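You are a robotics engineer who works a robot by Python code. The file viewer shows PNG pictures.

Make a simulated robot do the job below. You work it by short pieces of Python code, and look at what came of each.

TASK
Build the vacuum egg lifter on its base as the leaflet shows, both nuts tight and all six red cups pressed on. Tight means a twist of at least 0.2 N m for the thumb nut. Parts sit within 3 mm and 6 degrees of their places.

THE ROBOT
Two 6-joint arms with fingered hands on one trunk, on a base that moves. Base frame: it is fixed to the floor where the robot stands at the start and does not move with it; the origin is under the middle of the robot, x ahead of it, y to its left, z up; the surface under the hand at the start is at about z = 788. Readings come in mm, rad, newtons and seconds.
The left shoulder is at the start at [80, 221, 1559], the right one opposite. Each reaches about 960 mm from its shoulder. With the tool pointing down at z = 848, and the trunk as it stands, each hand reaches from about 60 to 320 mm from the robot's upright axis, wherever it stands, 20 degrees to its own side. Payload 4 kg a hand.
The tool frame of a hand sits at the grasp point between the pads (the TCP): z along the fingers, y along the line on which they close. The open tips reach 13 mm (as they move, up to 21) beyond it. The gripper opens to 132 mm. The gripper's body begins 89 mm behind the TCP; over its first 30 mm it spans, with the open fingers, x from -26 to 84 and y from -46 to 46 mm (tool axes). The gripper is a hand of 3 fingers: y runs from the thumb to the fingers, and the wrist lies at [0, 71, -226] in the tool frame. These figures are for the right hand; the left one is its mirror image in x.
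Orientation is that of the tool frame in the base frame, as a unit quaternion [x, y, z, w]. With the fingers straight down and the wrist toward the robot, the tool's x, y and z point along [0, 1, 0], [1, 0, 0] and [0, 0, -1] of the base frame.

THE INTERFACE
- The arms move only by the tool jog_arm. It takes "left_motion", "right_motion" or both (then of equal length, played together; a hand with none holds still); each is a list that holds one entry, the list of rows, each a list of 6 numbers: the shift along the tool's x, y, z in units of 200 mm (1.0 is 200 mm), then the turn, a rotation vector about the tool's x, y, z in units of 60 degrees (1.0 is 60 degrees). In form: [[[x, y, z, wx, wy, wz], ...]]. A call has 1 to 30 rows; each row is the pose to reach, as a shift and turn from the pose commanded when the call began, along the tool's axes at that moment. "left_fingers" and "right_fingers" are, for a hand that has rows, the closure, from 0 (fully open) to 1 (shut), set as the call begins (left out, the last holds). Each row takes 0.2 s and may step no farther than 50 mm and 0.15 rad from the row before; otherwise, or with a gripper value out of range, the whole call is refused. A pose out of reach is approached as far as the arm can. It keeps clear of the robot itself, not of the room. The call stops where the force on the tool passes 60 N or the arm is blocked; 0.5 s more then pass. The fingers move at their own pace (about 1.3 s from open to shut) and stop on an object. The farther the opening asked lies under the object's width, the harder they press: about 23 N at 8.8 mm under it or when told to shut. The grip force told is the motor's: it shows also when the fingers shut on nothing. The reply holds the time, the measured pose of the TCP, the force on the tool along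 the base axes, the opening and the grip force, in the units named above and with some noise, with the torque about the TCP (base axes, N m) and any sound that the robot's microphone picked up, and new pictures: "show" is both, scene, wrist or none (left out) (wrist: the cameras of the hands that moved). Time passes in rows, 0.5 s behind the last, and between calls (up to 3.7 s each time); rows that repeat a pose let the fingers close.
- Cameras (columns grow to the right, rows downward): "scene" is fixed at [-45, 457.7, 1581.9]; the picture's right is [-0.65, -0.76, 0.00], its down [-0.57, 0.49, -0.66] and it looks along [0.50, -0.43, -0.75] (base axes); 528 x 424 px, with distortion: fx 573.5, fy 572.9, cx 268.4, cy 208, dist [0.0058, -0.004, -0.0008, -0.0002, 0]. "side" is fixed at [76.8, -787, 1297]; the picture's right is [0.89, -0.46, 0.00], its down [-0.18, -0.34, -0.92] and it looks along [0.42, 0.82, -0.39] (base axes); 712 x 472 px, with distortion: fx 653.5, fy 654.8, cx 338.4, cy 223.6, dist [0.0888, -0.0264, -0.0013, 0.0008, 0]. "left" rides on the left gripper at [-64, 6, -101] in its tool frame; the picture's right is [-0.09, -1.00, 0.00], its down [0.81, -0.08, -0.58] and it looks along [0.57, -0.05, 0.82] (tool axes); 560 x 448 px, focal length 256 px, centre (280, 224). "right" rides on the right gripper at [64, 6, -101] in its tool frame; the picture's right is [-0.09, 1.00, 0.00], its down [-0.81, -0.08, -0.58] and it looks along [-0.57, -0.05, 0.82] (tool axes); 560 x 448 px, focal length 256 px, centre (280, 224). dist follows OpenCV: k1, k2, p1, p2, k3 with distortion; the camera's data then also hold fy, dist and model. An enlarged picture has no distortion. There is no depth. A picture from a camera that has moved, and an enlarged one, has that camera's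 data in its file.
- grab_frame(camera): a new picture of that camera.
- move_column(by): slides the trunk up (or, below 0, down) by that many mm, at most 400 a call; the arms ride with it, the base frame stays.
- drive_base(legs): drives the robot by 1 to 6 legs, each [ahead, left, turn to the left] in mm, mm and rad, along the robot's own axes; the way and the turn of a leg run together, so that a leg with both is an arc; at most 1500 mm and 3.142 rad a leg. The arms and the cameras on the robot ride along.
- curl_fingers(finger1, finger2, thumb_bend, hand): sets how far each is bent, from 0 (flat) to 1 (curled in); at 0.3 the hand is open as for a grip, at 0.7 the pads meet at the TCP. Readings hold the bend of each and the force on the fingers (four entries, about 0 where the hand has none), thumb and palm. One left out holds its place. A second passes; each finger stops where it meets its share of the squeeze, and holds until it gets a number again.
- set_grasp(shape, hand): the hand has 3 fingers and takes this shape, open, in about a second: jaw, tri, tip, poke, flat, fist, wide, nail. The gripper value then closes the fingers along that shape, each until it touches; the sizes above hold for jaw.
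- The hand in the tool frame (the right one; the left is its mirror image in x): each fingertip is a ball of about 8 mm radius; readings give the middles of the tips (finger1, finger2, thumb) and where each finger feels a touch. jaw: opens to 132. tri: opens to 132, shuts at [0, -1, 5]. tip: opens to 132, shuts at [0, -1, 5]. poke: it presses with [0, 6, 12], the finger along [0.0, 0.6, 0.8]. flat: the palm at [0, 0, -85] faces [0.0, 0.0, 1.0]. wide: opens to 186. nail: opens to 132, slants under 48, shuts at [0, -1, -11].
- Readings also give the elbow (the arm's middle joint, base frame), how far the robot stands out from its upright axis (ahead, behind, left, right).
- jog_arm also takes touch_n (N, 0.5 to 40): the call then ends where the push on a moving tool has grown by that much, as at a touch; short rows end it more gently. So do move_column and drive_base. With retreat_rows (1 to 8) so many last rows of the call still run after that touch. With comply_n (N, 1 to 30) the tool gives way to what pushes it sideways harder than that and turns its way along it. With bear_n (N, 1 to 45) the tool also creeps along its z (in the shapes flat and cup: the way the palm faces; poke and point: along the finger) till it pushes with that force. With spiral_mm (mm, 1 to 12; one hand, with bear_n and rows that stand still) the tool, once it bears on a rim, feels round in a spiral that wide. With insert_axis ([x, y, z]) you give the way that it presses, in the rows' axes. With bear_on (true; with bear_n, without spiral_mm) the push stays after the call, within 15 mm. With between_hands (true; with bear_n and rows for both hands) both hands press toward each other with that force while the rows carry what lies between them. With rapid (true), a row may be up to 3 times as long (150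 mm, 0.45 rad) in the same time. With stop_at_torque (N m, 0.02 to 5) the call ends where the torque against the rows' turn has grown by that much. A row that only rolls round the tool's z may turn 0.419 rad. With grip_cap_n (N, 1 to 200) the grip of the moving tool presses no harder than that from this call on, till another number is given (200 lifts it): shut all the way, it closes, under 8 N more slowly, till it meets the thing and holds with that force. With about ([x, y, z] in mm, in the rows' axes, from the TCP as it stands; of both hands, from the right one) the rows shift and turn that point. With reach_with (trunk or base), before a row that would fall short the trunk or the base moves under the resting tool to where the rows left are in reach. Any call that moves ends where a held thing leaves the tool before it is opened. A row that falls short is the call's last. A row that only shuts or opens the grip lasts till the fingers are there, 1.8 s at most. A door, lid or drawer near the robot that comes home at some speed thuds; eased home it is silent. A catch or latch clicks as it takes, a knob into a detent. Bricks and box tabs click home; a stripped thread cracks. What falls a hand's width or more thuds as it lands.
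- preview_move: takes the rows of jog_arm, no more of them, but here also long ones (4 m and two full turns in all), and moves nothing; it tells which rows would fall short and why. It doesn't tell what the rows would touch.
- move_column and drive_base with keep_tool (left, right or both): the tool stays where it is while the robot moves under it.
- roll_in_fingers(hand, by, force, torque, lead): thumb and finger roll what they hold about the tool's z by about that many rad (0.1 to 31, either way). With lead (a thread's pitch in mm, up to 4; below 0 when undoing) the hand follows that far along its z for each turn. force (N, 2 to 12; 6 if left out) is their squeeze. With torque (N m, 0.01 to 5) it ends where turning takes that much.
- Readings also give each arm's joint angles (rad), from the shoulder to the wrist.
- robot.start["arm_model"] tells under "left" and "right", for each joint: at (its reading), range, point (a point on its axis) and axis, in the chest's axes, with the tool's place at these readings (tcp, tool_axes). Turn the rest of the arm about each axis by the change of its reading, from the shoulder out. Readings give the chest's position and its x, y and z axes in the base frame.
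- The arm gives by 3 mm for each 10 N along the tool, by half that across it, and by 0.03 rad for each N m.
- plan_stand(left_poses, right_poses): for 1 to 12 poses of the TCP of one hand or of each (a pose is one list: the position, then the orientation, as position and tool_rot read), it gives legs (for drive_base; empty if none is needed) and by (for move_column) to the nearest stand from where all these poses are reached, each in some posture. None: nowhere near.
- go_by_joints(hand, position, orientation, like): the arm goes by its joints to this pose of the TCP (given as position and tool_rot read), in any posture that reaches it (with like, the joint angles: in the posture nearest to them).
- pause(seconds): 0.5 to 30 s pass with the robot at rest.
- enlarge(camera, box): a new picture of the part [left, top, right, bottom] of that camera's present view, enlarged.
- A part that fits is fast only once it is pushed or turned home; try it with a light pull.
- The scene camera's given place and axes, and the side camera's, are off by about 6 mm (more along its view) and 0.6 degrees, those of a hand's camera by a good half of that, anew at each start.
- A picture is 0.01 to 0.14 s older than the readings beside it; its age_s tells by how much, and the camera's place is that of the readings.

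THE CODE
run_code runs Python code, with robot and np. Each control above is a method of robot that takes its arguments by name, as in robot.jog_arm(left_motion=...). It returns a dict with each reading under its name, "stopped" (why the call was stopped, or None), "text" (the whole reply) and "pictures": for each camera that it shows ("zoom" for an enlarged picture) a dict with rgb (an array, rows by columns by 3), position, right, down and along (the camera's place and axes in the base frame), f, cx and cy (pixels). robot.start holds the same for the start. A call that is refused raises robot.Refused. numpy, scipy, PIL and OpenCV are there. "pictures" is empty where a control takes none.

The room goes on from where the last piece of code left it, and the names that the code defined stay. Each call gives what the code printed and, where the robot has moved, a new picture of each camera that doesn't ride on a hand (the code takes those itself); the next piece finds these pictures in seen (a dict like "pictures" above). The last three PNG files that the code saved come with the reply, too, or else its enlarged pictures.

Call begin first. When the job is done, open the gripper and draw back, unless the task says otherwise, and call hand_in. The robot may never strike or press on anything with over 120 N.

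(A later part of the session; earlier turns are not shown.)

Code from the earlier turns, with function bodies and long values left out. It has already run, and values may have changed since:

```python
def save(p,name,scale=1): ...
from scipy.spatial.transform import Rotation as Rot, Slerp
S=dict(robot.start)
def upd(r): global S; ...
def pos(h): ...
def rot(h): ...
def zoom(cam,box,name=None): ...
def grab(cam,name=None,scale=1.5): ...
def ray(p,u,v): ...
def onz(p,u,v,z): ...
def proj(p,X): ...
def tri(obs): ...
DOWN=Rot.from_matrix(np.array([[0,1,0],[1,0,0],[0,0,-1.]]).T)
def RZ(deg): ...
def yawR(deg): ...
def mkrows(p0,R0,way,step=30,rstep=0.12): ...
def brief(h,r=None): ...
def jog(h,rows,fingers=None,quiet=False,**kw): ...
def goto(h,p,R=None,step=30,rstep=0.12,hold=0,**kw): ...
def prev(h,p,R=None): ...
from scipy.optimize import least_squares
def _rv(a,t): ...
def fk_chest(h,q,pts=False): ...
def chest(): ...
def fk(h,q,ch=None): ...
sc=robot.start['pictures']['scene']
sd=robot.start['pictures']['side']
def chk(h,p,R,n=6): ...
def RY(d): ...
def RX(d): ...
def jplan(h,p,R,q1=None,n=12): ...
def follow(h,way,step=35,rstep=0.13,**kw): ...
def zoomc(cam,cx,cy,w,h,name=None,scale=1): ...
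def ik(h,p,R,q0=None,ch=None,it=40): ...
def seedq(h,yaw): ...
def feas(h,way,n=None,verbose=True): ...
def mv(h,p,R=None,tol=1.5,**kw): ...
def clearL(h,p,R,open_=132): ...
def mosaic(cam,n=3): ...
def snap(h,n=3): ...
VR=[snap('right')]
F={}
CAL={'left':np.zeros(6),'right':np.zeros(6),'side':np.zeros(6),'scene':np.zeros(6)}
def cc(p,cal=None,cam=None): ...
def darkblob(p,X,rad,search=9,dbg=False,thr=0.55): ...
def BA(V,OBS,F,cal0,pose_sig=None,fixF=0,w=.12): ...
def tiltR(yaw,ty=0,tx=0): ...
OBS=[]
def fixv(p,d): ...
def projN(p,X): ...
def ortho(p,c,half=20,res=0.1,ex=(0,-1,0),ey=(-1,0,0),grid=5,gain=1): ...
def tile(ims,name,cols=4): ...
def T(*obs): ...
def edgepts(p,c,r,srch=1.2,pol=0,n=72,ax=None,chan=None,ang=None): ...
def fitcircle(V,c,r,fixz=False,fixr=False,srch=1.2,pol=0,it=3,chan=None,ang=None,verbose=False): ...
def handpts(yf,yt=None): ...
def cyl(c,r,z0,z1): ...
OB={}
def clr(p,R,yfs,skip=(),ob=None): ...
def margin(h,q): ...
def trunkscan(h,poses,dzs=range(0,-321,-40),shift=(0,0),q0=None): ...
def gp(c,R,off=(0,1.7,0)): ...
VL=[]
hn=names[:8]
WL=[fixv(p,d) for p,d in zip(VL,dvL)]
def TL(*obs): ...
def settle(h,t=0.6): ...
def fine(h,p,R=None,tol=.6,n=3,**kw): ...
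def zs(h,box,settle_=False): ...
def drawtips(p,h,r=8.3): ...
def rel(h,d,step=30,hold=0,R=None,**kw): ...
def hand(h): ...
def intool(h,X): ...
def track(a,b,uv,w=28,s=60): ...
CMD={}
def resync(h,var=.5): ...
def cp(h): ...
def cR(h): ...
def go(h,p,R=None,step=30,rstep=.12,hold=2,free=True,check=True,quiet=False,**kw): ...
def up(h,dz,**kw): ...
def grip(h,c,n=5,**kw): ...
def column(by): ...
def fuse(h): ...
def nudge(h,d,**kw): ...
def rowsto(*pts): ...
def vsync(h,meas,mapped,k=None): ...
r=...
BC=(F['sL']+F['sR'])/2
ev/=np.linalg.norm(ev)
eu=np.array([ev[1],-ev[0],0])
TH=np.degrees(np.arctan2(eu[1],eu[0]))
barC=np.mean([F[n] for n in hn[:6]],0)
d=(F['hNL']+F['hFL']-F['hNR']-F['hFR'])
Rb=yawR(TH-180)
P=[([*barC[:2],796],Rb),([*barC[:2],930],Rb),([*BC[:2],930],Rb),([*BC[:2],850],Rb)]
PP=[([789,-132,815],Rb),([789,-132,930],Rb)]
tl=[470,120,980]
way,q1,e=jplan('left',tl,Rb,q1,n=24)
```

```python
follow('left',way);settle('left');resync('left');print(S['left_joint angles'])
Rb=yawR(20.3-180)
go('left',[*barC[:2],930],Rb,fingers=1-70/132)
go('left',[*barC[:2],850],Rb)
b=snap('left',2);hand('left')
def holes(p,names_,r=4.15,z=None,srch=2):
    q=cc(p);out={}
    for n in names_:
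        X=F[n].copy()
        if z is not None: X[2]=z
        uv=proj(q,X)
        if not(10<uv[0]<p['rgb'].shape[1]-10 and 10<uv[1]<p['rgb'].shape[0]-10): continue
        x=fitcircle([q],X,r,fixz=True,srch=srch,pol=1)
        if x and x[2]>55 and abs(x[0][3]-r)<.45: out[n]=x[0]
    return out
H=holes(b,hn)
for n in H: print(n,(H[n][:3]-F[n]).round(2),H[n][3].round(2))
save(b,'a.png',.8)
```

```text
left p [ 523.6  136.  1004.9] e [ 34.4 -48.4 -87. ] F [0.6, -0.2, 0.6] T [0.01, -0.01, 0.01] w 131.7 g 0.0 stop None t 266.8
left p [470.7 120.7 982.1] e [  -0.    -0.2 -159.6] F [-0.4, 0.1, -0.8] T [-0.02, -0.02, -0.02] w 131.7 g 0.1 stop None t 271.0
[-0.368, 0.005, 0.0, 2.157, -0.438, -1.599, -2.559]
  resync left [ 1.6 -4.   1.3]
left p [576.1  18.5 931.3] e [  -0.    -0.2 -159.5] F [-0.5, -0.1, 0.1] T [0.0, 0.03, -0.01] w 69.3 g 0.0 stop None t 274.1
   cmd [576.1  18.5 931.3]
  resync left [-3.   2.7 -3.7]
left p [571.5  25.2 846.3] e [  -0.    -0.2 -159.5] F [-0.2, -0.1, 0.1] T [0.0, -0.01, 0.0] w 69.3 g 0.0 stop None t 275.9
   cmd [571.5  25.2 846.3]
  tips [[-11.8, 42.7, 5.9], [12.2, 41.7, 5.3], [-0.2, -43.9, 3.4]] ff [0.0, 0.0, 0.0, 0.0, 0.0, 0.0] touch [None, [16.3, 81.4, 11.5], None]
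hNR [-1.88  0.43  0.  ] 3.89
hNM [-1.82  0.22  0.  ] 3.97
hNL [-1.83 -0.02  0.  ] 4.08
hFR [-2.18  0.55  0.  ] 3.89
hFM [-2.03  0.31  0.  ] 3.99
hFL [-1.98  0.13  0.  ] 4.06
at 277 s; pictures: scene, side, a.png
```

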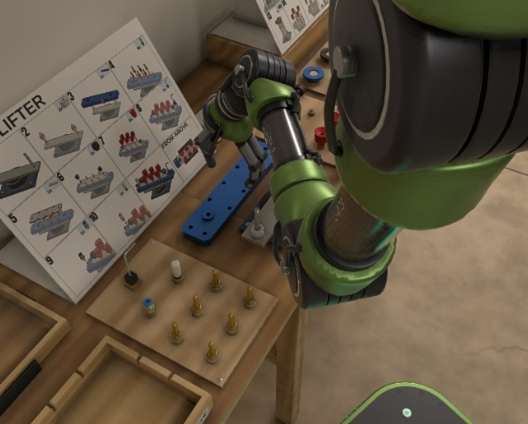

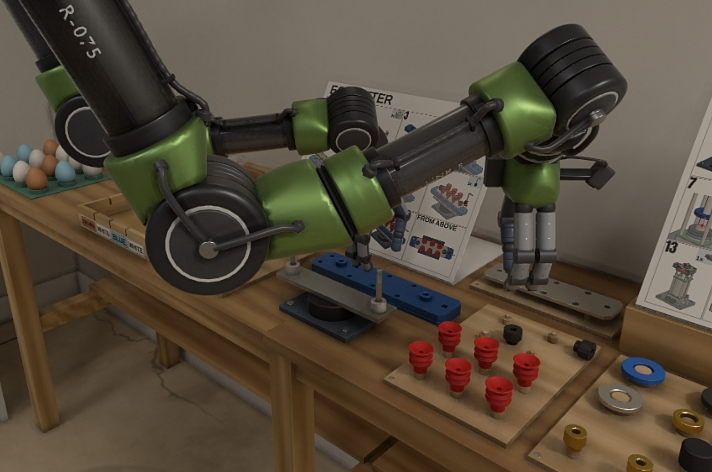

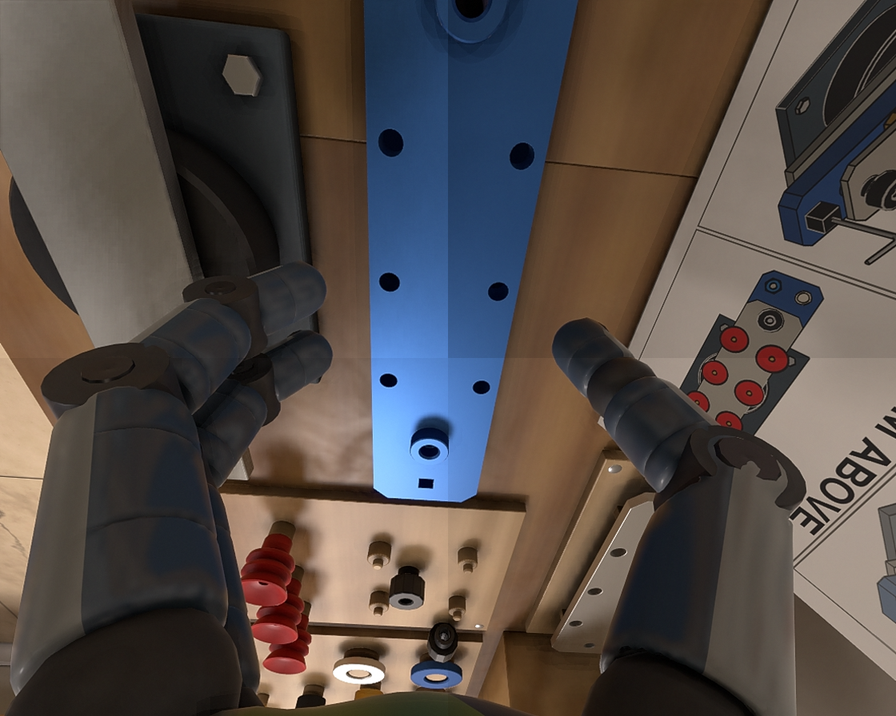

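```python
def _fuse(h):
    c=CMD[h];e=pos(h)-c['p'];L=np.linalg.norm(pos(h)-c['last'])
    if np.linalg.norm(e)>9: print('  resync',h,e.round(1));c['p']=pos(h);c['v']=1.
    elif L>.6:
        m=.7+min(2.5,(L*.012)**2);k=c['v']/(c['v']+m);c['p']=c['p']+k*e;c['v']=c['v']*(1-k)+.01
    c['last']=pos(h)
    er=(rot(h)*c['R'].inv()).as_rotvec()
    if np.linalg.norm(er)>.03: print('  resync rot',h,er);c['R']=rot(h);c['vr']=1.
    elif (rot(h)*c['lastR'].inv()).magnitude()>.02:
        k=c['vr']/(c['vr']+1);c['R']=Rot.from_rotvec(k*er)*c['R'];c['vr']=c['vr']*(1-k)+.02
    c['lastR']=rot(h)
CMD['left']['v']=3
VL.append(b)
for p,R in [([572,30,880],Rb),([560,40,930],yawR(-130)),([550,30,935],yawR(-100)),([560,50,930],tiltR(-150,-25)),([565,40,925],tiltR(-165,15)),([570,35,900],Rb),([574,22,870],Rb)]:
    go('left',p,R,quiet=True);VL.append(snap('left',2));print(pos('left')-cp('left'))
OL=[]
for i,p in enumerate(VL):
    H=holes(p,hn,r=4.05,srch=2.5)
    for n in H: OL.append((i,n,proj(cc(p),H[n][:3])))
    print(i,list(H))
OR=[]
for i,p in enumerate(VR):
    H=holes(p,hn,r=4.05,srch=1.8)
    for n in H: OR.append((i,n,proj(cc(p),H[n][:3])))
    OR+=[o for o in OBS if o[0]==i and o[1][0]=='c']
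def BA2(sets,F,w=.12,sig=np.array([.55,.55,.55,1.,1.,1.])):
    ns=sorted({o[1] for V,O,c in sets for o in O});ix={n:i for i,n in enumerate(ns)};D=[];k0=3*len(ns)
    for V,O,c in sets:
        D.append(dict(I=np.array([o[0] for o in O]),N=np.array([ix[o[1]] for o in O]),XY=np.array([[(o[2][0]-V[o[0]]['cx'])/V[o[0]]['f'],(o[2][1]-V[o[0]]['cy'])/V[o[0]]['f']] for o in O]),
          M0=Rot.from_matrix(np.array([np.array([p['right'],p['down'],p['along']]).T for p in V])),P0=np.array([p['position'] for p in V]),TP=np.array([p['tp'] for p in V]),k=k0,n=len(V)));k0+=6+6*len(V)
    def f(x):
        Xs=x[:3*len(ns)].reshape(-1,3);out=[];ex=[]
        for d in D:
            c=x[d['k']:d['k']+6];dv=x[d['k']+6:d['k']+6+6*d['n']].reshape(-1,6)
            P=d['P0']+d['M0'].apply(c[:3]);M=d['M0']*Rot.from_rotvec(c[3:]/1000);dR=Rot.from_rotvec(dv[:,3:]/1000)
            P=d['TP']+dv[:,:3]+dR.apply(P-d['TP']);M=dR*M;e=M[d['I']].inv().apply(Xs[d['N']]-P[d['I']]);out.append((e[:,:2]-d['XY']*e[:,2:]).ravel())
            ex+=[c[:3]/3.5*w,c[3:]/7*w,(dv/sig*w).ravel()]
        return np.concatenate(out+ex)
    x0=np.concatenate([np.ravel([F[n] for n in ns])]+[np.r_[c,np.zeros(6*len(V))] for V,O,c in sets])
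    s=least_squares(f,x0,loss='soft_l1',f_scale=.3);sdv=np.sqrt(np.diag(np.linalg.inv(s.jac.T@s.jac)))*w
    for d in D: print('cal',s.x[d['k']:d['k']+6],'sd',sdv[d['k']:d['k']+6])
    return dict(zip(ns,s.x[:3*len(ns)].reshape(-1,3))),[(s.x[d['k']:d['k']+6],s.x[d['k']+6:d['k']+6+6*d['n']].reshape(-1,6)) for d in D]
F3,res2=BA2([(VR,OR,CAL['right']),(VL,OL,CAL['left'])],F)
print({n:(F3[n]-F[n]).round(2) for n in F3});print(res2[1][1].round(2))
```

```text
[0.405 0.31  0.787]
[ 0.481 -0.521  0.842]
infeasible left 1.3 [-0.52  0.43  1.44 -0.73 -2.01 -1.5 ]
[ 0.971 -0.684 -0.311]
[ 0.155 -1.019  1.429]
[-0.253 -0.637  0.   ]
[-0.713  1.263  1.563]
[ 0.764  0.07  -0.424]
0 ['hNL', 'hFL', 'pN', 'pF']
1 ['hNM', 'hNL', 'hFL', 'pN', 'pF']
2 ['hNR', 'hFR', 'hFM', 'hFL', 'pN', 'pF']
3 ['hNR', 'hNM', 'hNL', 'hFR', 'hFM', 'hFL', 'pN', 'pF']
4 ['hNR', 'hNM', 'hNL', 'hFR', 'hFM', 'hFL', 'pN', 'pF']
5 ['hNR', 'hNM', 'hNL', 'hFR', 'hFM', 'hFL', 'pN', 'pF']
6 ['hNM', 'hNL', 'hFL', 'pN', 'pF']
7 ['hNL', 'pN', 'pF']
8 ['hNR', 'hNM', 'hNL', 'hFR', 'hFM', 'hFL']
9 ['hNR', 'hNM', 'hNL', 'hFR', 'hFM', 'hFL']
10 ['hNR', 'hNM', 'hNL', 'hFR', 'hFM', 'hFL', 'pF']
11 ['hNR', 'hNM', 'hNL', 'hFL', 'pN', 'pF']
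12 ['hNR', 'hNM', 'hNL', 'hFR', 'hFM', 'hFL', 'pN', 'pF']
13 ['hNR', 'hNM', 'hNL', 'hFR', 'hFM', 'hFL']
14 ['hNR', 'hNM', 'hNL', 'hFR', 'hFM', 'hFL']
15 ['hNR', 'hNM', 'hNL', 'hFR', 'hFM', 'hFL']
cal [ 2.806 -4.165  6.757  8.514  2.108 -1.345] sd [0.339 0.407 0.444 0.75  0.815 0.847]
cal [ 2.73  -0.16  -1.38   8.003 -6.293  0.774] sd [0.287 0.383 0.453 1.156 0.88  0.886]
{'c1': array([-0.71, -0.43,  0.64]), 'c2': array([-0.69, -0.28,  0.65]), 'c3': array([-0.64, -0.11,  0.71]), 'c4': array([-0.55, -0.47,  0.72]), 'c5': array([-0.51, -0.33,  0.68]), 'c6': array([-0.43, -0.13,  0.77]), 'hFL': array([-1.11, -0.81,  0.9 ]), 'hFM': array([-1.09, -0.71,  1.02]), 'hFR': array([-1.11, -0.65,  0.99]), 'hNL': array([-1.05, -0.99,  0.98]), 'hNM': array([-1.  , -0.85,  0.91]), 'hNR': array([-0.99, -0.7 ,  1.03]), 'pF': array([-1.21, -0.92,  0.86]), 'pN': array([-1.05, -0.94,  0.9 ])}
[[ 0.3   1.04  0.38 -0.01 -0.5   0.23]
 [-0.56 -0.48 -0.3  -0.03  0.44 -0.39]
 [ 0.99 -0.58 -0.    0.1  -0.2   0.41]
 [ 0.05  0.97 -0.38  0.49 -0.01  0.26]
 [ 0.24  0.03 -0.47 -0.   -0.06  0.04]
 [ 0.25 -0.45  0.38 -0.46 -0.24 -0.33]
 [ 0.11  0.02 -0.1   0.04 -0.02 -0.47]
 [-0.02 -0.09 -0.27  0.15  0.1   0.3 ]
 [ 0.08 -0.39  0.7  -0.22 -0.15  0.17]
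 [ 0.66  0.17  0.31 -0.01 -0.19 -0.27]
 [-0.35  0.89 -0.42  0.52  0.14 -1.1 ]
 [ 1.55 -0.32  0.7  -0.23 -0.53  0.2 ]
 [-0.25  0.17 -0.14  0.03  0.08 -0.01]
 [-0.16  0.62  0.5   0.05  0.    0.14]
 [ 0.09 -0.62 -0.63  0.07  0.19  0.23]
 [-1.04  0.58 -0.29  0.05  0.2   0.63]]
at 293 s; pictures: scene, side, 662_zoom.png, 663_zoom.png, 664_zoom.png
```

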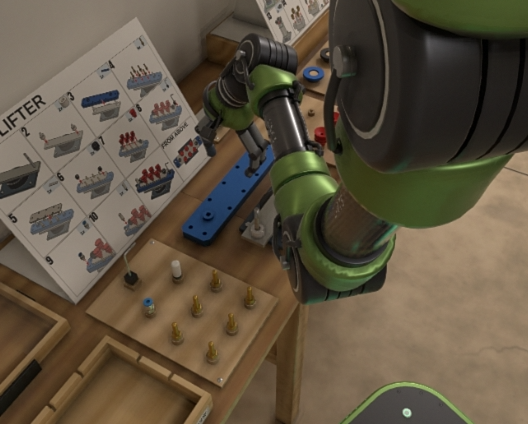

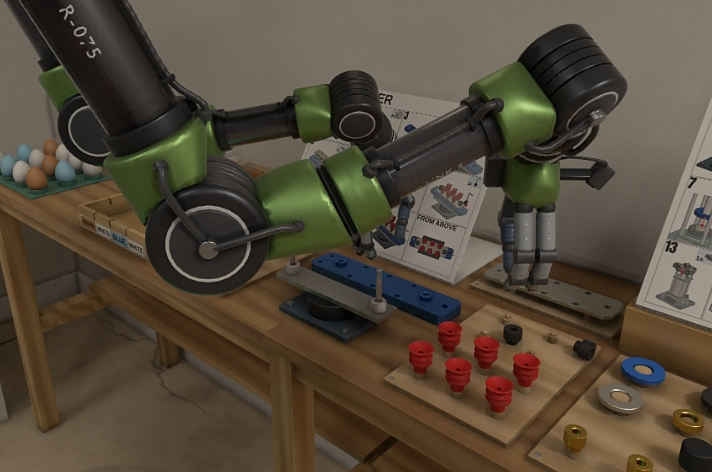

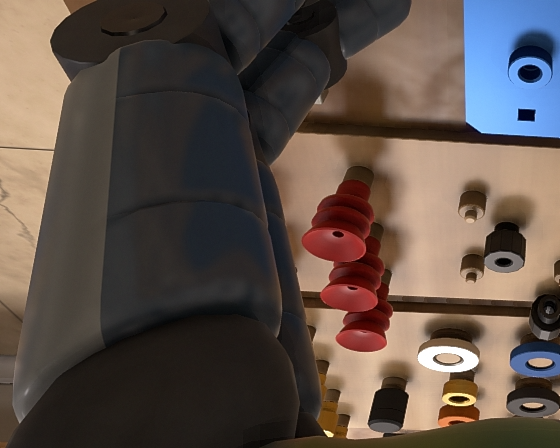

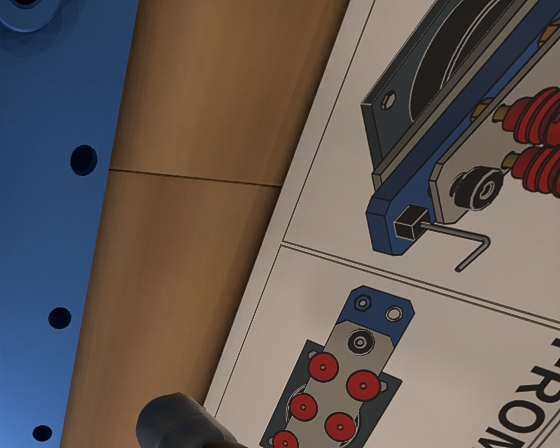

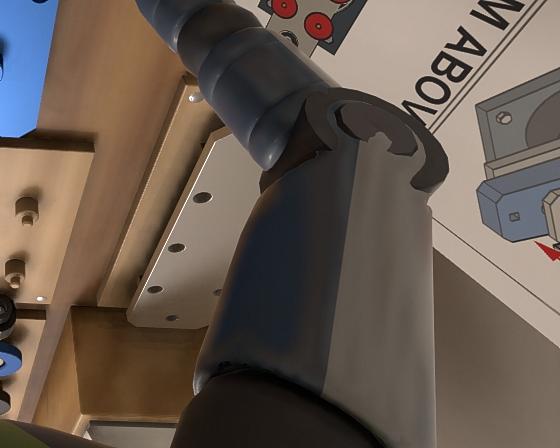

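```python
A_=np.array([F[n] for n in F3]);B_=np.array([F3[n] for n in F3]);Rf,_=Rot.align_vectors(B_-B_.mean(0),A_-A_.mean(0));print(Rf.as_rotvec()*1000)
for n in F: F[n]=F3[n] if n in F3 else Rf.apply(F[n]-A_.mean(0))+B_.mean(0)
CAL['right']=res2[0][0].copy();CAL['left']=res2[1][0].copy();ZB=787.2
WR=[fixv(p,d) for p,d in zip(VR,res2[0][1])];WL=[fixv(p,d) for p,d in zip(VL,res2[1][1])]
ims=[]
for n in('sR','sL'):
    vs=[]
    for q in WR+WL:
        uv=proj(q,F[n]);d=q['position']-F[n]
        if 30<uv[0]<q['rgb'].shape[1]-30 and 30<uv[1]<q['rgb'].shape[0]-30 and d[2]/np.linalg.norm(d)>.75: vs.append(q)
    print(n,F[n],len(vs))
    ims+=[ortho(q,F[n],7,.08,grid=3) for q in vs[:16]]+[np.zeros((175,175,3),np.uint8)]*(16-len(vs[:16]))
tile(ims,'a.png',8)
barC=np.mean([F[n] for n in hn[:6]],0);d=(F['hNL']+F['hFL']-F['hNR']-F['hFR']);thb=np.degrees(np.arctan2(d[1],d[0]))-90;print(barC,thb)
Rb=yawR(thb-180)
go('left',[*barC[:2],825],Rb)
b=snap('left',2);H=holes(b,hn[:6],r=4.05);vsync('left',np.mean([H[n][:3] for n in H],0),np.mean([F[n] for n in H],0));tile(ims,'a.png',8)
```

```text
[ 0.482 -0.889  1.532]
sR [500.831 -91.406 886.242] 8
sL [439.713  73.91  885.957] 6
[573.483  21.765 797.489] 20.367260584628937
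left p [574.3  20.9 825.4] e [  -0.     0.3 -159.9] F [-0.5, 0.1, -0.4] T [0.02, 0.01, -0.04] w 69.3 g 0.1 stop None t 294.3
   cmd [573.6  21.7 825.1]
  vsync [0.35 0.89] 0.35
at 295 s; pictures: scene, side, a.png
```

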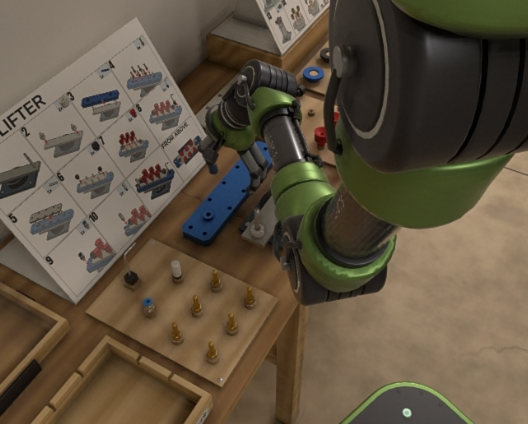

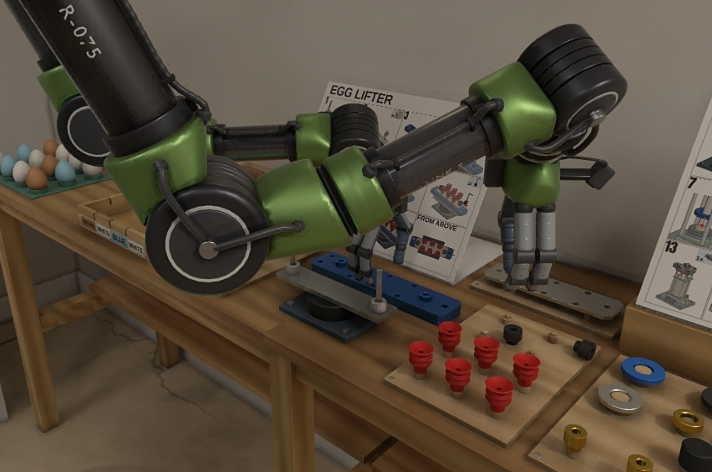

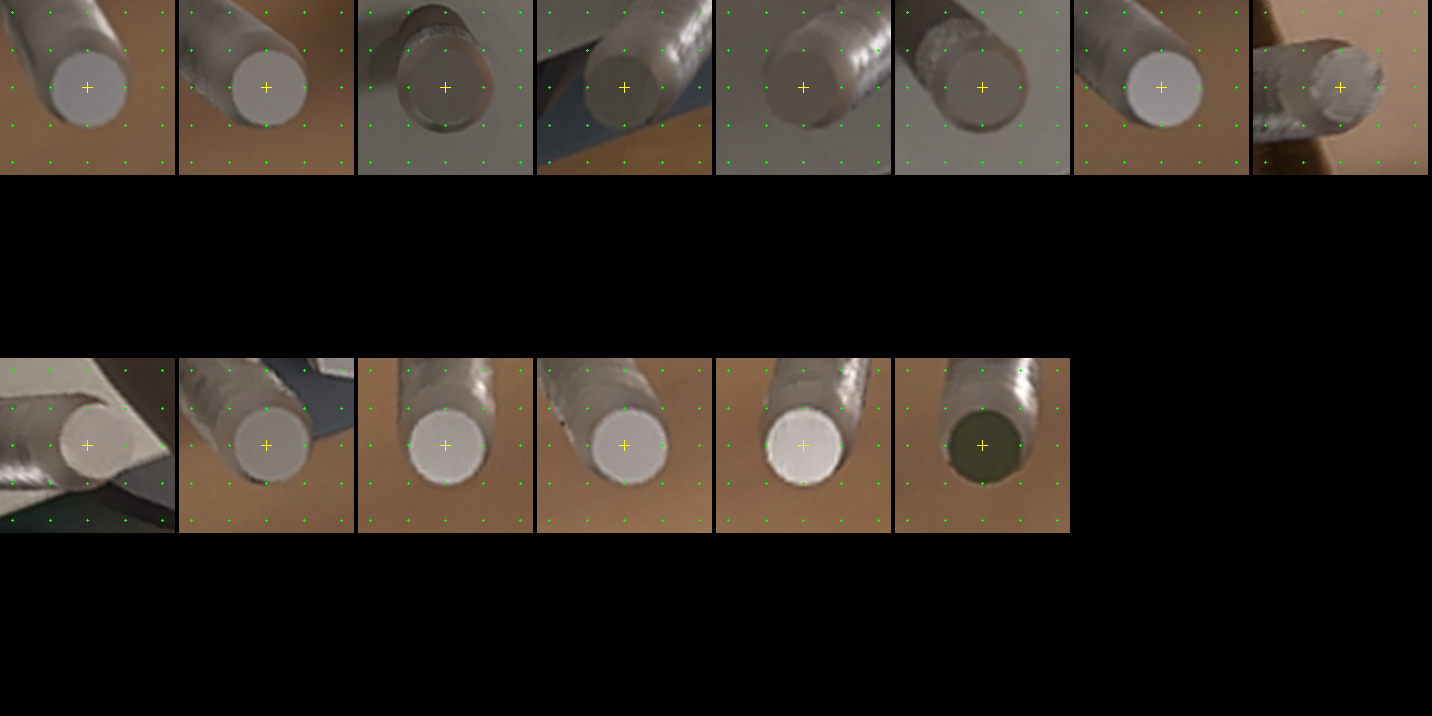

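```python
F['sR']=np.array([500.77,-91.48,886.2]);F['sL']=np.array([439.67,73.75,886.0])
BC=(F['sL']+F['sR'])/2;ev=F['sL']-F['sR'];ev[2]=0;ev/=np.linalg.norm(ev);eu=np.array([ev[1],-ev[0],0]);TH=np.degrees(np.arctan2(eu[1],eu[0]));print(BC,TH)
tp=gp([*barC[:2],798],Rb,(0,-.5,0))
r=go('left',tp,Rb,step=2,touch_n=3,hold=0);hand('left')
if r['stopped']: up('left',1,free=False)
f0=robot.pause(seconds=2)['left_wrist_force']
grip('left',1.0,n=7,grip_cap_n=200)
up('left',15,step=2,free=False);r=upd(robot.pause(seconds=2));brief('left');hand('left');print(f0)
u,v=proj(sd,pos('left'));zoomc('side',u,v,200,133,'a.png',1.3)
```

```text
[470.22   -8.865 886.1  ] 20.293767183357563
left p [572.8  20.2 797.8] e [  -0.     0.3 -159.9] F [0.3, 0.0, 0.0] T [0.03, 0.02, 0.02] w 69.3 g 0.1 stop None t 298.2
   cmd [573.   21.4 798. ]
  tips [[-11.8, 42.7, 5.9], [12.2, 41.7, 5.3], [-0.2, -43.9, 3.4]] ff [0.0, 0.0, 0.0, 0.0, 0.0, 0.0] touch [None, [16.3, 81.4, 11.5], None]
left p [574.   20.6 797.6] e [  -0.     0.3 -159.9] F [1.6, 0.8, -0.9] T [-0.02, 0.04, 0.0] w 54.3 g 22.5 stop None t 302.5
  tips [[-11.6, 35.6, 4.7], [11.8, 35.5, 4.7], [-0.1, -35.6, 2.2]] ff [11.1, 11.3, 0.1, 0.0, 23.9, 0.1] touch [[-11.9, 30.0, 5.1], [11.8, 30.4, 5.5], [-0.3, -30.9, 2.7]]
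left p [573.   20.2 813.7] e [  -0.     0.3 -159.9] F [-1.1, -0.4, -6.8] T [0.03, 0.02, -0.02] w 54.3 g 22.7 stop None t 304.6
   cmd [573.   21.4 813. ]
left p [573.   20.1 813.7] e [  -0.     0.3 -159.9] F [0.7, 0.3, -4.7] T [0.04, -0.02, -0.03] w 54.3 g 23.0 stop None t 306.6
  tips [[-11.6, 35.6, 4.7], [11.8, 35.5, 4.7], [-0.1, -35.6, 2.2]] ff [11.5, 11.5, 0.0, 0.0, 23.0, 0.1] touch [[-11.3, 30.0, 5.4], [11.3, 29.6, 5.1], [0.6, -30.0, 3.1]]
[-0.2, 0.0, 0.4]
at 307 s; pictures: scene, side, a.png
```

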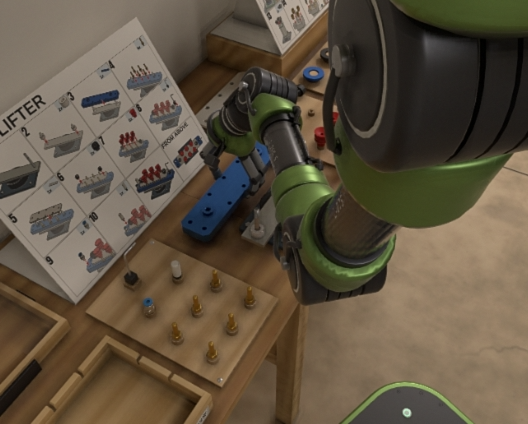

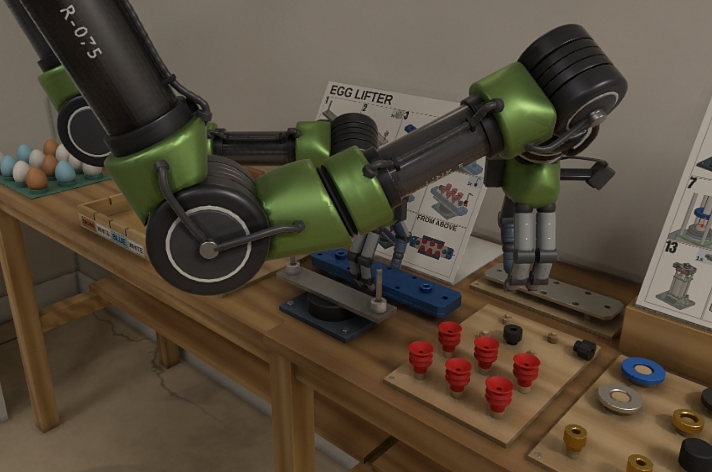

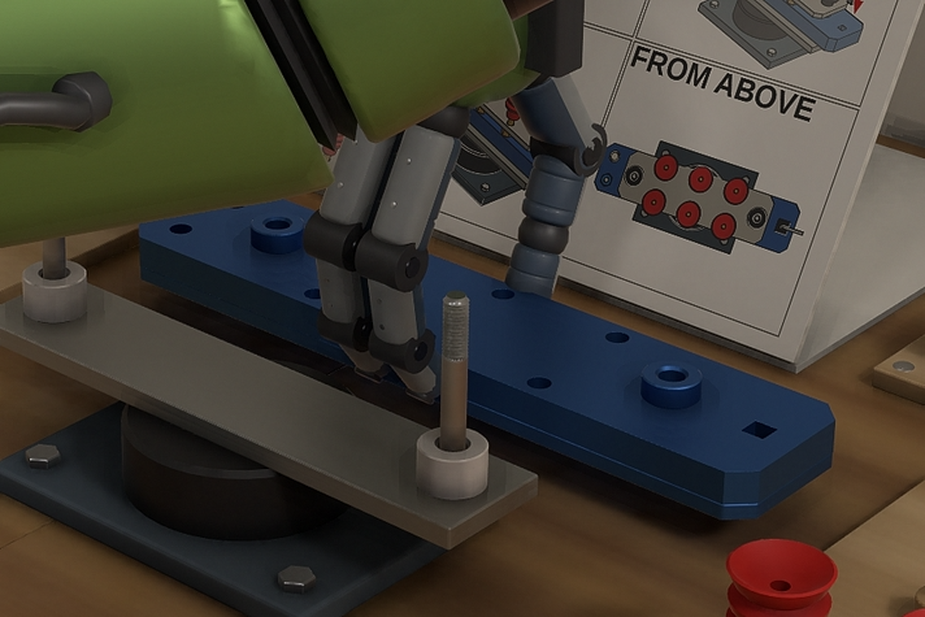

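```python
up('left',105,step=10)
# bar frame: x=u (away), y=v (left), z up, origin at top middle
BARH={'hNR':(-22,-50,0),'hNM':(-22,0,0),'hNL':(-22,50,0),'hFR':(22,-50,0),'hFM':(22,0,0),'hFL':(22,50,0),'pN':(-15,123,0),'pF':(15,123,0)}
def fitmodel(views,circles,p0,R0,srch=1.5,it=3,fix=(),prior=None):
    # circles: list of (centre in part frame, radius, polarity); returns pose of the part
    p0=np.array(p0,float);rad=None
    for k in range(it):
        O=[];D=[];C=[];Rr=[];used=[]
        for q in views:
            for j,(c,r,pol) in enumerate(circles):
                X=p0+R0.apply(c)
                if (X-q['position'])@q['along']<20: continue
                uv,s=edgepts(q,X,r,srch if k==0 else .6,pol,ax=(R0.apply([1,0,0]),R0.apply([0,1,0])),n=48)
                if len(s)<28: continue
                d=np.array(q['along'])+((uv[:,0]-q['cx'])/q['f'])[:,None]*q['right']+((uv[:,1]-q['cy'])/q['f'])[:,None]*q['down']
                D.append(d);O.append(np.tile(q['position'],(len(d),1)));C.append(np.tile(c,(len(d),1)));Rr.append(np.full(len(d),r));used.append(j)
        O,D,C,Rr=np.vstack(O),np.vstack(D),np.vstack(C).astype(float),np.concatenate(Rr)
        free=[i for i in range(7) if i not in fix]
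        def f(y):
            x=np.zeros(7);x[free]=y;R=R0*Rot.from_rotvec(x[3:6]/100);o=R.inv().apply(O-p0-R0.apply(x[:3]));d=R.inv().apply(D)
            P=o+d*((C[:,2]-o[:,2])/d[:,2])[:,None];return np.linalg.norm(P[:,:2]-C[:,:2],axis=1)-Rr-x[6]
        s=least_squares(f,np.zeros(len(free)),loss='cauchy',f_scale=.12);x=np.zeros(7);x[free]=s.x
        p0=p0+R0.apply(x[:3]);R0=R0*Rot.from_rotvec(x[3:6]/100)
    print('  fit used',used,'res',round(float(np.median(np.abs(s.fun))),3),'dr',round(x[6],2))
    return p0,R0
barcirc=[(np.array(c,float),4.05,1) for c in BARH.values()]+[(np.array([0,-88,7.]),5.3,1)]
b=snap('left',3);pb,Rbar=fitmodel([cc(b)],barcirc[:6],pos('left')+[0,0,-.3],RZ(rot('left').__mul__(DOWN.inv()).as_euler('xyz',degrees=True)[2]+180),srch=2.5)
print(pb,Rbar.as_euler('xyz',degrees=True),intool('left',pb));brief('left')
tile([ortho(cc(b),pb+Rbar.apply([0,-40,0]),100,.2,ex=Rbar.apply([0,-1,0]),ey=Rbar.apply([-1,0,0]),grid=10)[300:700]],'a.png')
```

```text
left p [571.5  20.1 917.2] e [  -0.     0.3 -159.9] F [0.2, 0.4, -5.6] T [0.01, 0.0, -0.02] w 54.3 g 23.1 stop None t 309.9
   cmd [572.9  21.4 917.9]
  fit used [0, 1, 2, 3, 4, 5] res 0.021 dr 0.06
[571.177  22.281 917.264] [-0.013 -0.239 20.388] [-2.125 -0.542 -0.161]
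left p [571.4  20.1 917.1] e [  -0.     0.3 -159.9] F [0.0, 0.0, -5.9] T [-0.05, 0.0, 0.0] w 54.3 g 23.1 stop None t 310.6
at 311 s; pictures: scene, side, a.png
```

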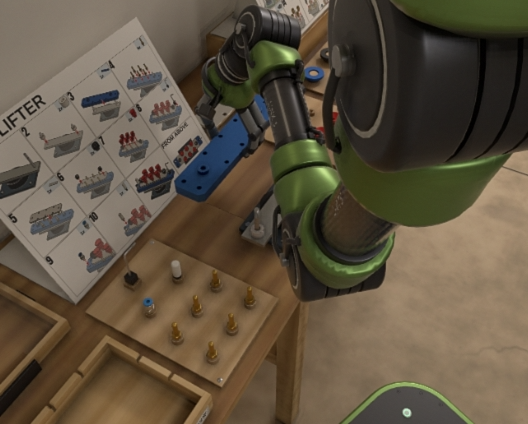

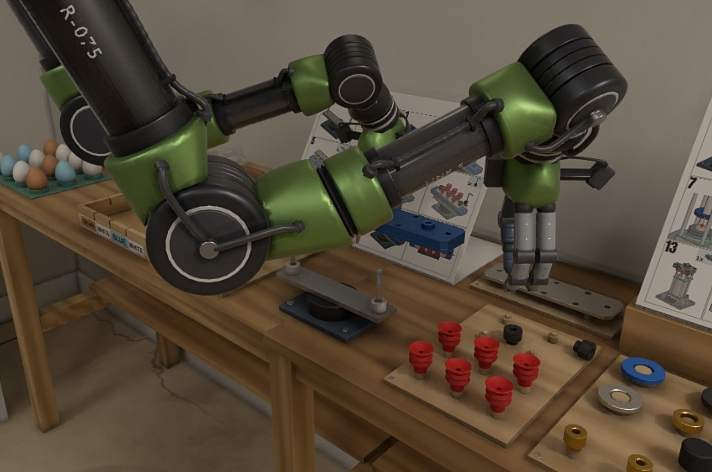

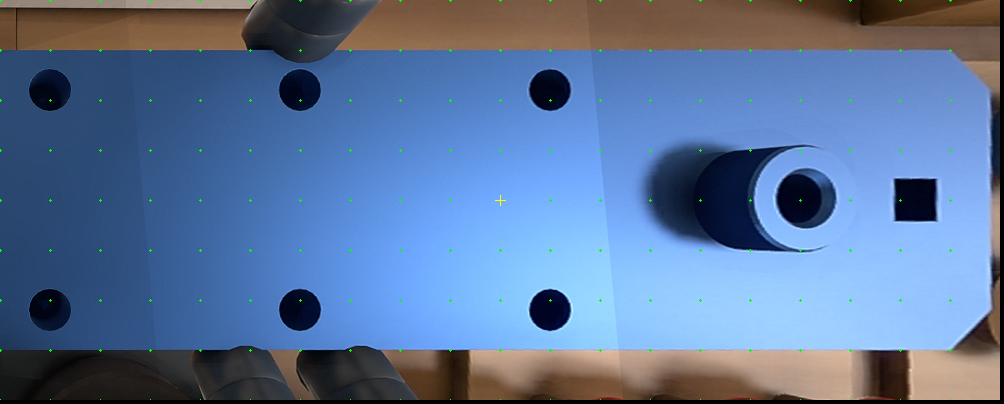

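```python
def inhand(h,p,R): return (intool(h,p),rot(h).inv()*R)
def toolfor(ih,p,R):
    Rt=R*ih[1].inv();return np.array(p,float)-Rt.apply(ih[0]),Rt
IH=inhand('left',pb,Rbar)
tp,Rt=toolfor(IH,[*BC[:2],920],RZ(TH));go('left',tp,Rt,step=12)
tp,Rt=toolfor(IH,[*BC[:2],908],RZ(TH));go('left',tp,Rt,step=4)
b=snap('left',3);pb,Rbar=fitmodel([cc(b)],barcirc[:6],pos('left')+rot('left').apply(IH[0]),rot('left')*IH[1]);print(pb,Rbar.as_euler('xyz',degrees=True),BC,TH)
for n in('c1','c4','c2','c5'):
    x=fitcircle([cc(b)],F[n],2.6,fixz=True,pol=1,srch=1.5);print(n,x and (x[0][:3]-F[n]),x and x[1:])
save(b,'a.png',.6)
u,v=proj(sd,F['sR']);zoomc('side',u-20,v-10,200,133,'b.png',1.3)
```

```text
left p [469.1 -11.7 921.1] e [   0.     0.2 -159.9] F [0.2, -0.7, -6.6] T [0.02, 0.01, -0.01] w 54.3 g 22.9 stop None t 313.5
   cmd [470.4 -11.1 919.9]
left p [470.6 -11.4 907.7] e [   0.     0.2 -159.9] F [0.6, 0.1, -5.7] T [0.03, -0.01, 0.0] w 54.3 g 23.0 stop None t 314.8
   cmd [470.5 -11.1 907.8]
  fit used [0, 1, 2, 3, 4, 5] res 0.029 dr 0.07
[469.605 -12.005 906.301] [-0.148 -0.042 20.443] [470.22   -8.865 886.1  ] 20.293767183357563
c1 [0.193 0.147 0.   ] (0.07, 18)
c4 [ 0.646 -0.18   0.   ] (0.07, 17)
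c2 None None
c5 [1.074 0.355 0.   ] (0.06, 16)
at 316 s; pictures: scene, side, a.png, b.png
```

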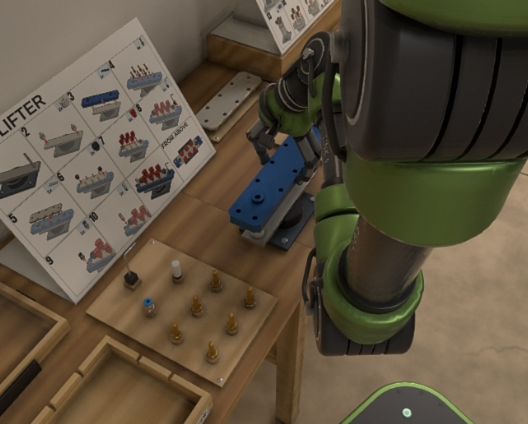

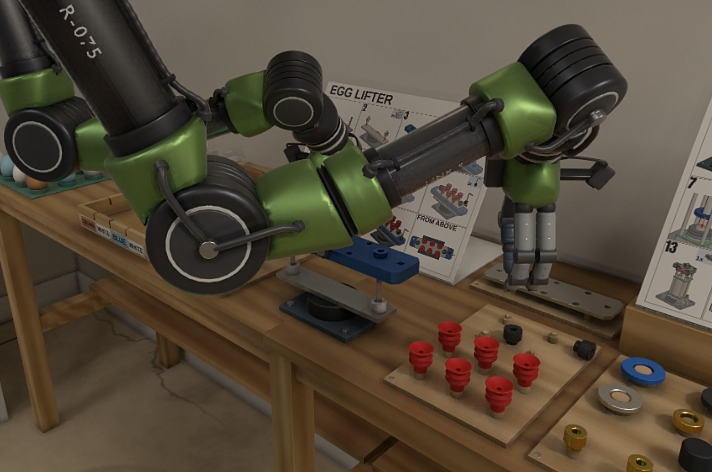

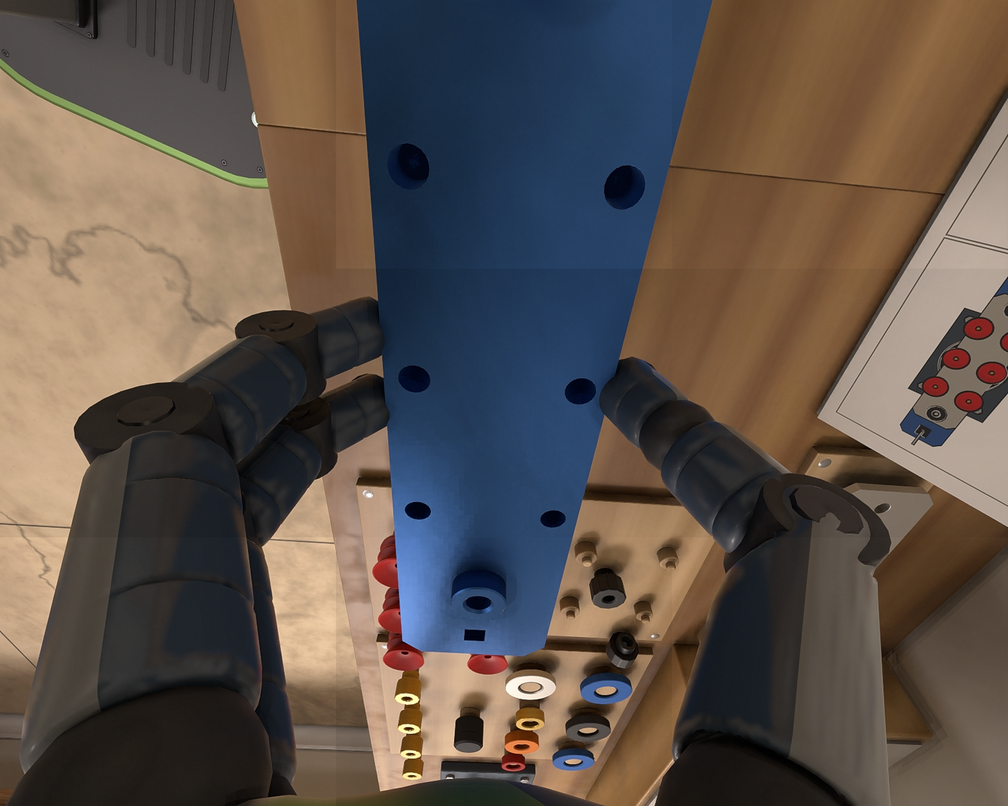

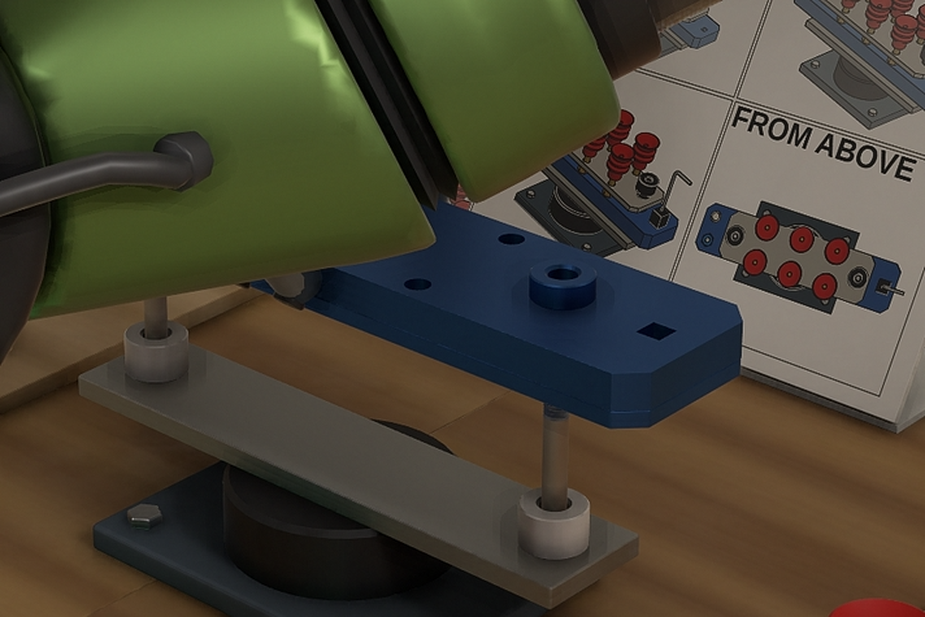

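```python
for p in VL[6:]+[b]:
    M=np.array([p['right'],p['down'],p['along']])
    print(p['tR'].inv().apply(p['position']-p['tp']).round(2),p['tR'].inv().apply(p['along']).round(4),p['tR'].inv().apply(p['right']).round(4))
for p in VR[:6]:
    print(p['tR'].inv().apply(p['position']-p['tp']).round(2),p['tR'].inv().apply(p['along']).round(4),p['tR'].inv().apply(p['right']).round(4))
```

```text
[ -64.45    5.2  -101.43] [ 0.574 -0.053  0.818] [-0.094 -0.996  0.001]
[ -65.4     7.29 -101.79] [ 0.575 -0.054  0.817] [-0.093 -0.996 -0.   ]
[ -65.65    5.52 -101.25] [ 0.573 -0.052  0.818] [-0.091 -0.996  0.001]
[ -65.61    6.28 -100.85] [ 0.574 -0.054  0.817] [-0.092 -0.996 -0.001]
[ -63.93    7.18 -101.41] [ 0.572 -0.055  0.818] [-0.094 -0.996 -0.002]
[ -66.49    6.6  -100.37] [ 0.573 -0.053  0.818] [-0.091 -0.996 -0.001]
[ -63.9     5.6  -100.37] [ 0.569 -0.053  0.821] [-0.094 -0.996  0.   ]
[ -64.65    5.27 -100.68] [ 0.572 -0.052  0.819] [-0.093 -0.996  0.001]
[ -65.07    5.79 -100.08] [ 0.574 -0.054  0.817] [-0.094 -0.996 -0.   ]
[ -63.1     5.33 -102.08] [ 0.574 -0.053  0.818] [-0.093 -0.996  0.001]
[ -63.71    7.79 -100.25] [ 0.572 -0.056  0.818] [-0.097 -0.995 -0.   ]
[  64.07    4.89 -101.8 ] [-0.571 -0.053  0.819] [-0.093  0.996 -0.001]
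[  64.51    4.94 -102.5 ] [-0.572 -0.053  0.818] [-0.091  0.996  0.001]
[  63.81    5.07 -100.62] [-0.573 -0.056  0.818] [-0.095  0.996  0.002]
[ 65.96   4.52 -99.8 ] [-0.571 -0.054  0.819] [-0.093  0.996  0.001]
[  65.15    6.69 -100.12] [-0.574 -0.055  0.817] [-0.094  0.996  0.001]
[  64.45    3.2  -100.81] [-0.572 -0.053  0.818] [-0.094  0.996 -0.001]
at 316 s; pictures: none, as the robot has not moved
```

```python
NOM={}
for h,V in(('left',VL),('right',VR)):
    Ms=Rot.from_matrix(np.array([p['tR'].inv().as_matrix()@np.array([p['right'],p['down'],p['along']]).T for p in V])).mean()
    NOM[h]=(np.mean([p['tR'].inv().apply(p['position']-p['tp']) for p in V],0),Ms);print(NOM[h][0],Ms.as_matrix().T)
mir=np.diag([-1,1,1.])
NOM['right']=(np.array([64.3,6.0,-101.0]),NOM['right'][1]);NOM['left']=(np.array([-64.3,6.0,-101.0]),NOM['left'][1])
RAW={}
def upd(r):
    for k,v in r.items():
        if k!='pictures': S[k]=v
    for h in('left','right'):
        if h+'_position' in r: RAW[h]=(np.array(r[h+'_position'],float),Rot.from_quat(r[h+'_tool_rot']))
    return r
def merge(p,h,raw=None,setS=True):
    tp,tR=raw or RAW[h];c,M=NOM[h]
    Mc=Rot.from_matrix(np.array([p['right'],p['down'],p['along']]).T)
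    R=Rot.concatenate([tR,Mc*M.inv()]).mean();t=(tp+np.array(p['position'])-R.apply(c))/2
    q=dict(p);q['tp']=t;q['tR']=R;q['position']=t+R.apply(c);q['right'],q['down'],q['along']=(R*M).as_matrix().T;q['cam']=h
    if setS: S[h+'_position']=list(t.round(2));S[h+'_tool_rot']=list(R.as_quat())
    return q
def snap(h,n=3,wait=.6):
    if wait: settle(h,wait)
    return merge(mosaic(h,n),h)
def zs(h,box,settle_=False):
    if settle_: settle(h)
    return merge(zoom(h,box),h)
VR2=[merge(p,'right',(p['tp'],p['tR']),False) for p in VR];VL2=[merge(p,'left',(p['tp'],p['tR']),False) for p in VL]
F4,res4=BA2([(VR2,OR,CAL['right']),(VL2,OL,CAL['left'])],F,sig=np.array([.4,.4,.4,.8,.8,.8]))
print({n:(F4[n]-F[n]).round(2) for n in('hNM','hFM','c1','pN')});print(res4[0][1].std(0),res4[1][1].std(0))
tile([np.zeros((8,8,3),np.uint8)],'a.png')
```

```text
[ -64.507    6.163 -101.05 ] [[-0.093 -0.996  0.   ]
 [ 0.815 -0.076 -0.575]
 [ 0.572 -0.053  0.818]]
[  64.683    5.048 -100.583] [[-0.093  0.996 -0.   ]
 [-0.815 -0.076 -0.575]
 [-0.573 -0.053  0.818]]
cal [ 2.801 -4.264  6.904  8.876  1.186 -0.786] sd [0.263 0.309 0.337 0.627 0.677 0.662]
cal [ 2.775  0.059 -1.466  8.756 -7.119  1.366] sd [0.239 0.326 0.348 1.062 0.759 0.699]
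{'hNM': array([-0.07, -0.26,  0.02]), 'hFM': array([-0.06, -0.29,  0.03]), 'c1': array([-0.25, -0.24,  0.04]), 'pN': array([ 0.02, -0.19, -0.02])}
[0.322 0.416 0.379 0.406 0.179 0.657] [0.336 0.426 0.385 0.254 0.178 0.373]
at 316 s; pictures: a.png
```

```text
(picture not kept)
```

```python
CAL['right']=res4[0][0].copy();CAL['left']=res4[1][0].copy()
for n in F: F[n]=F4[n] if n in F4 else F[n]+[-.08,-.25,0]
WR=[fixv(p,d) for p,d in zip(VR2,res4[0][1])];WL=[fixv(p,d) for p,d in zip(VL2,res4[1][1])]
BC=(F['sL']+F['sR'])/2
b=snap('left',3);pb,Rbar=fitmodel([cc(b)],barcirc[:6],pb,Rbar,srch=2);IH=inhand('left',pb,Rbar);print(IH[0],pb,Rbar.as_euler('xyz',degrees=True),BC,TH)
tp,Rt=toolfor(IH,[*BC[:2],905],RZ(TH));go('left',tp,Rt,step=2)
b=snap('left',2);pb,Rbar=fitmodel([cc(b)],barcirc[:6],pb,Rbar,srch=2);print(inhand('left',pb,Rbar)[0],pb,Rbar.as_euler('xyz',degrees=True))
u,v=proj(sd,F['sR']);zoomc('side',u,v,120,80,'a.png',1)
```

```text
fit used [0, 1, 2, 3, 4, 5] res 0.031 dr 0.07
[-0.253 -0.301  0.382] [470.126 -11.659 906.839] [-0.114  0.012 20.284] [470.14   -9.115 886.1  ] 20.293767183357563
left p [470.7  -8.9 904. ] e [  -0.1    0.1 -159.9] F [0.7, -0.1, -5.8] T [0.0, 0.02, 0.0] w 54.3 g 23.0 stop None t 317.0
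   cmd [470.1  -9.4 905.2]
Traceback (most recent call last):
  File "code56", line 8, in <module>
    b=snap('left',2);pb,Rbar=fitmodel([cc(b)],barcirc[:6],pb,Rbar,srch=2);print(inhand('left',pb,Rbar)[0],pb,Rbar.as_euler('xyz',degrees=True))
                             ~~~~~~~~^^^^^^^^^^^^^^^^^^^^^^^^^^^^^^^^^^^^
  File "code52", line 18, in fitmodel
    O,D,C,Rr=np.vstack(O),np.vstack(D),np.vstack(C).astype(float),np.concatenate(Rr)
             ~~~~~~~~~^^^
ValueError: need at least one array to concatenate
at 318 s; pictures: scene, side, 727_zoom.png, 728_zoom.png, 729_zoom.png
```

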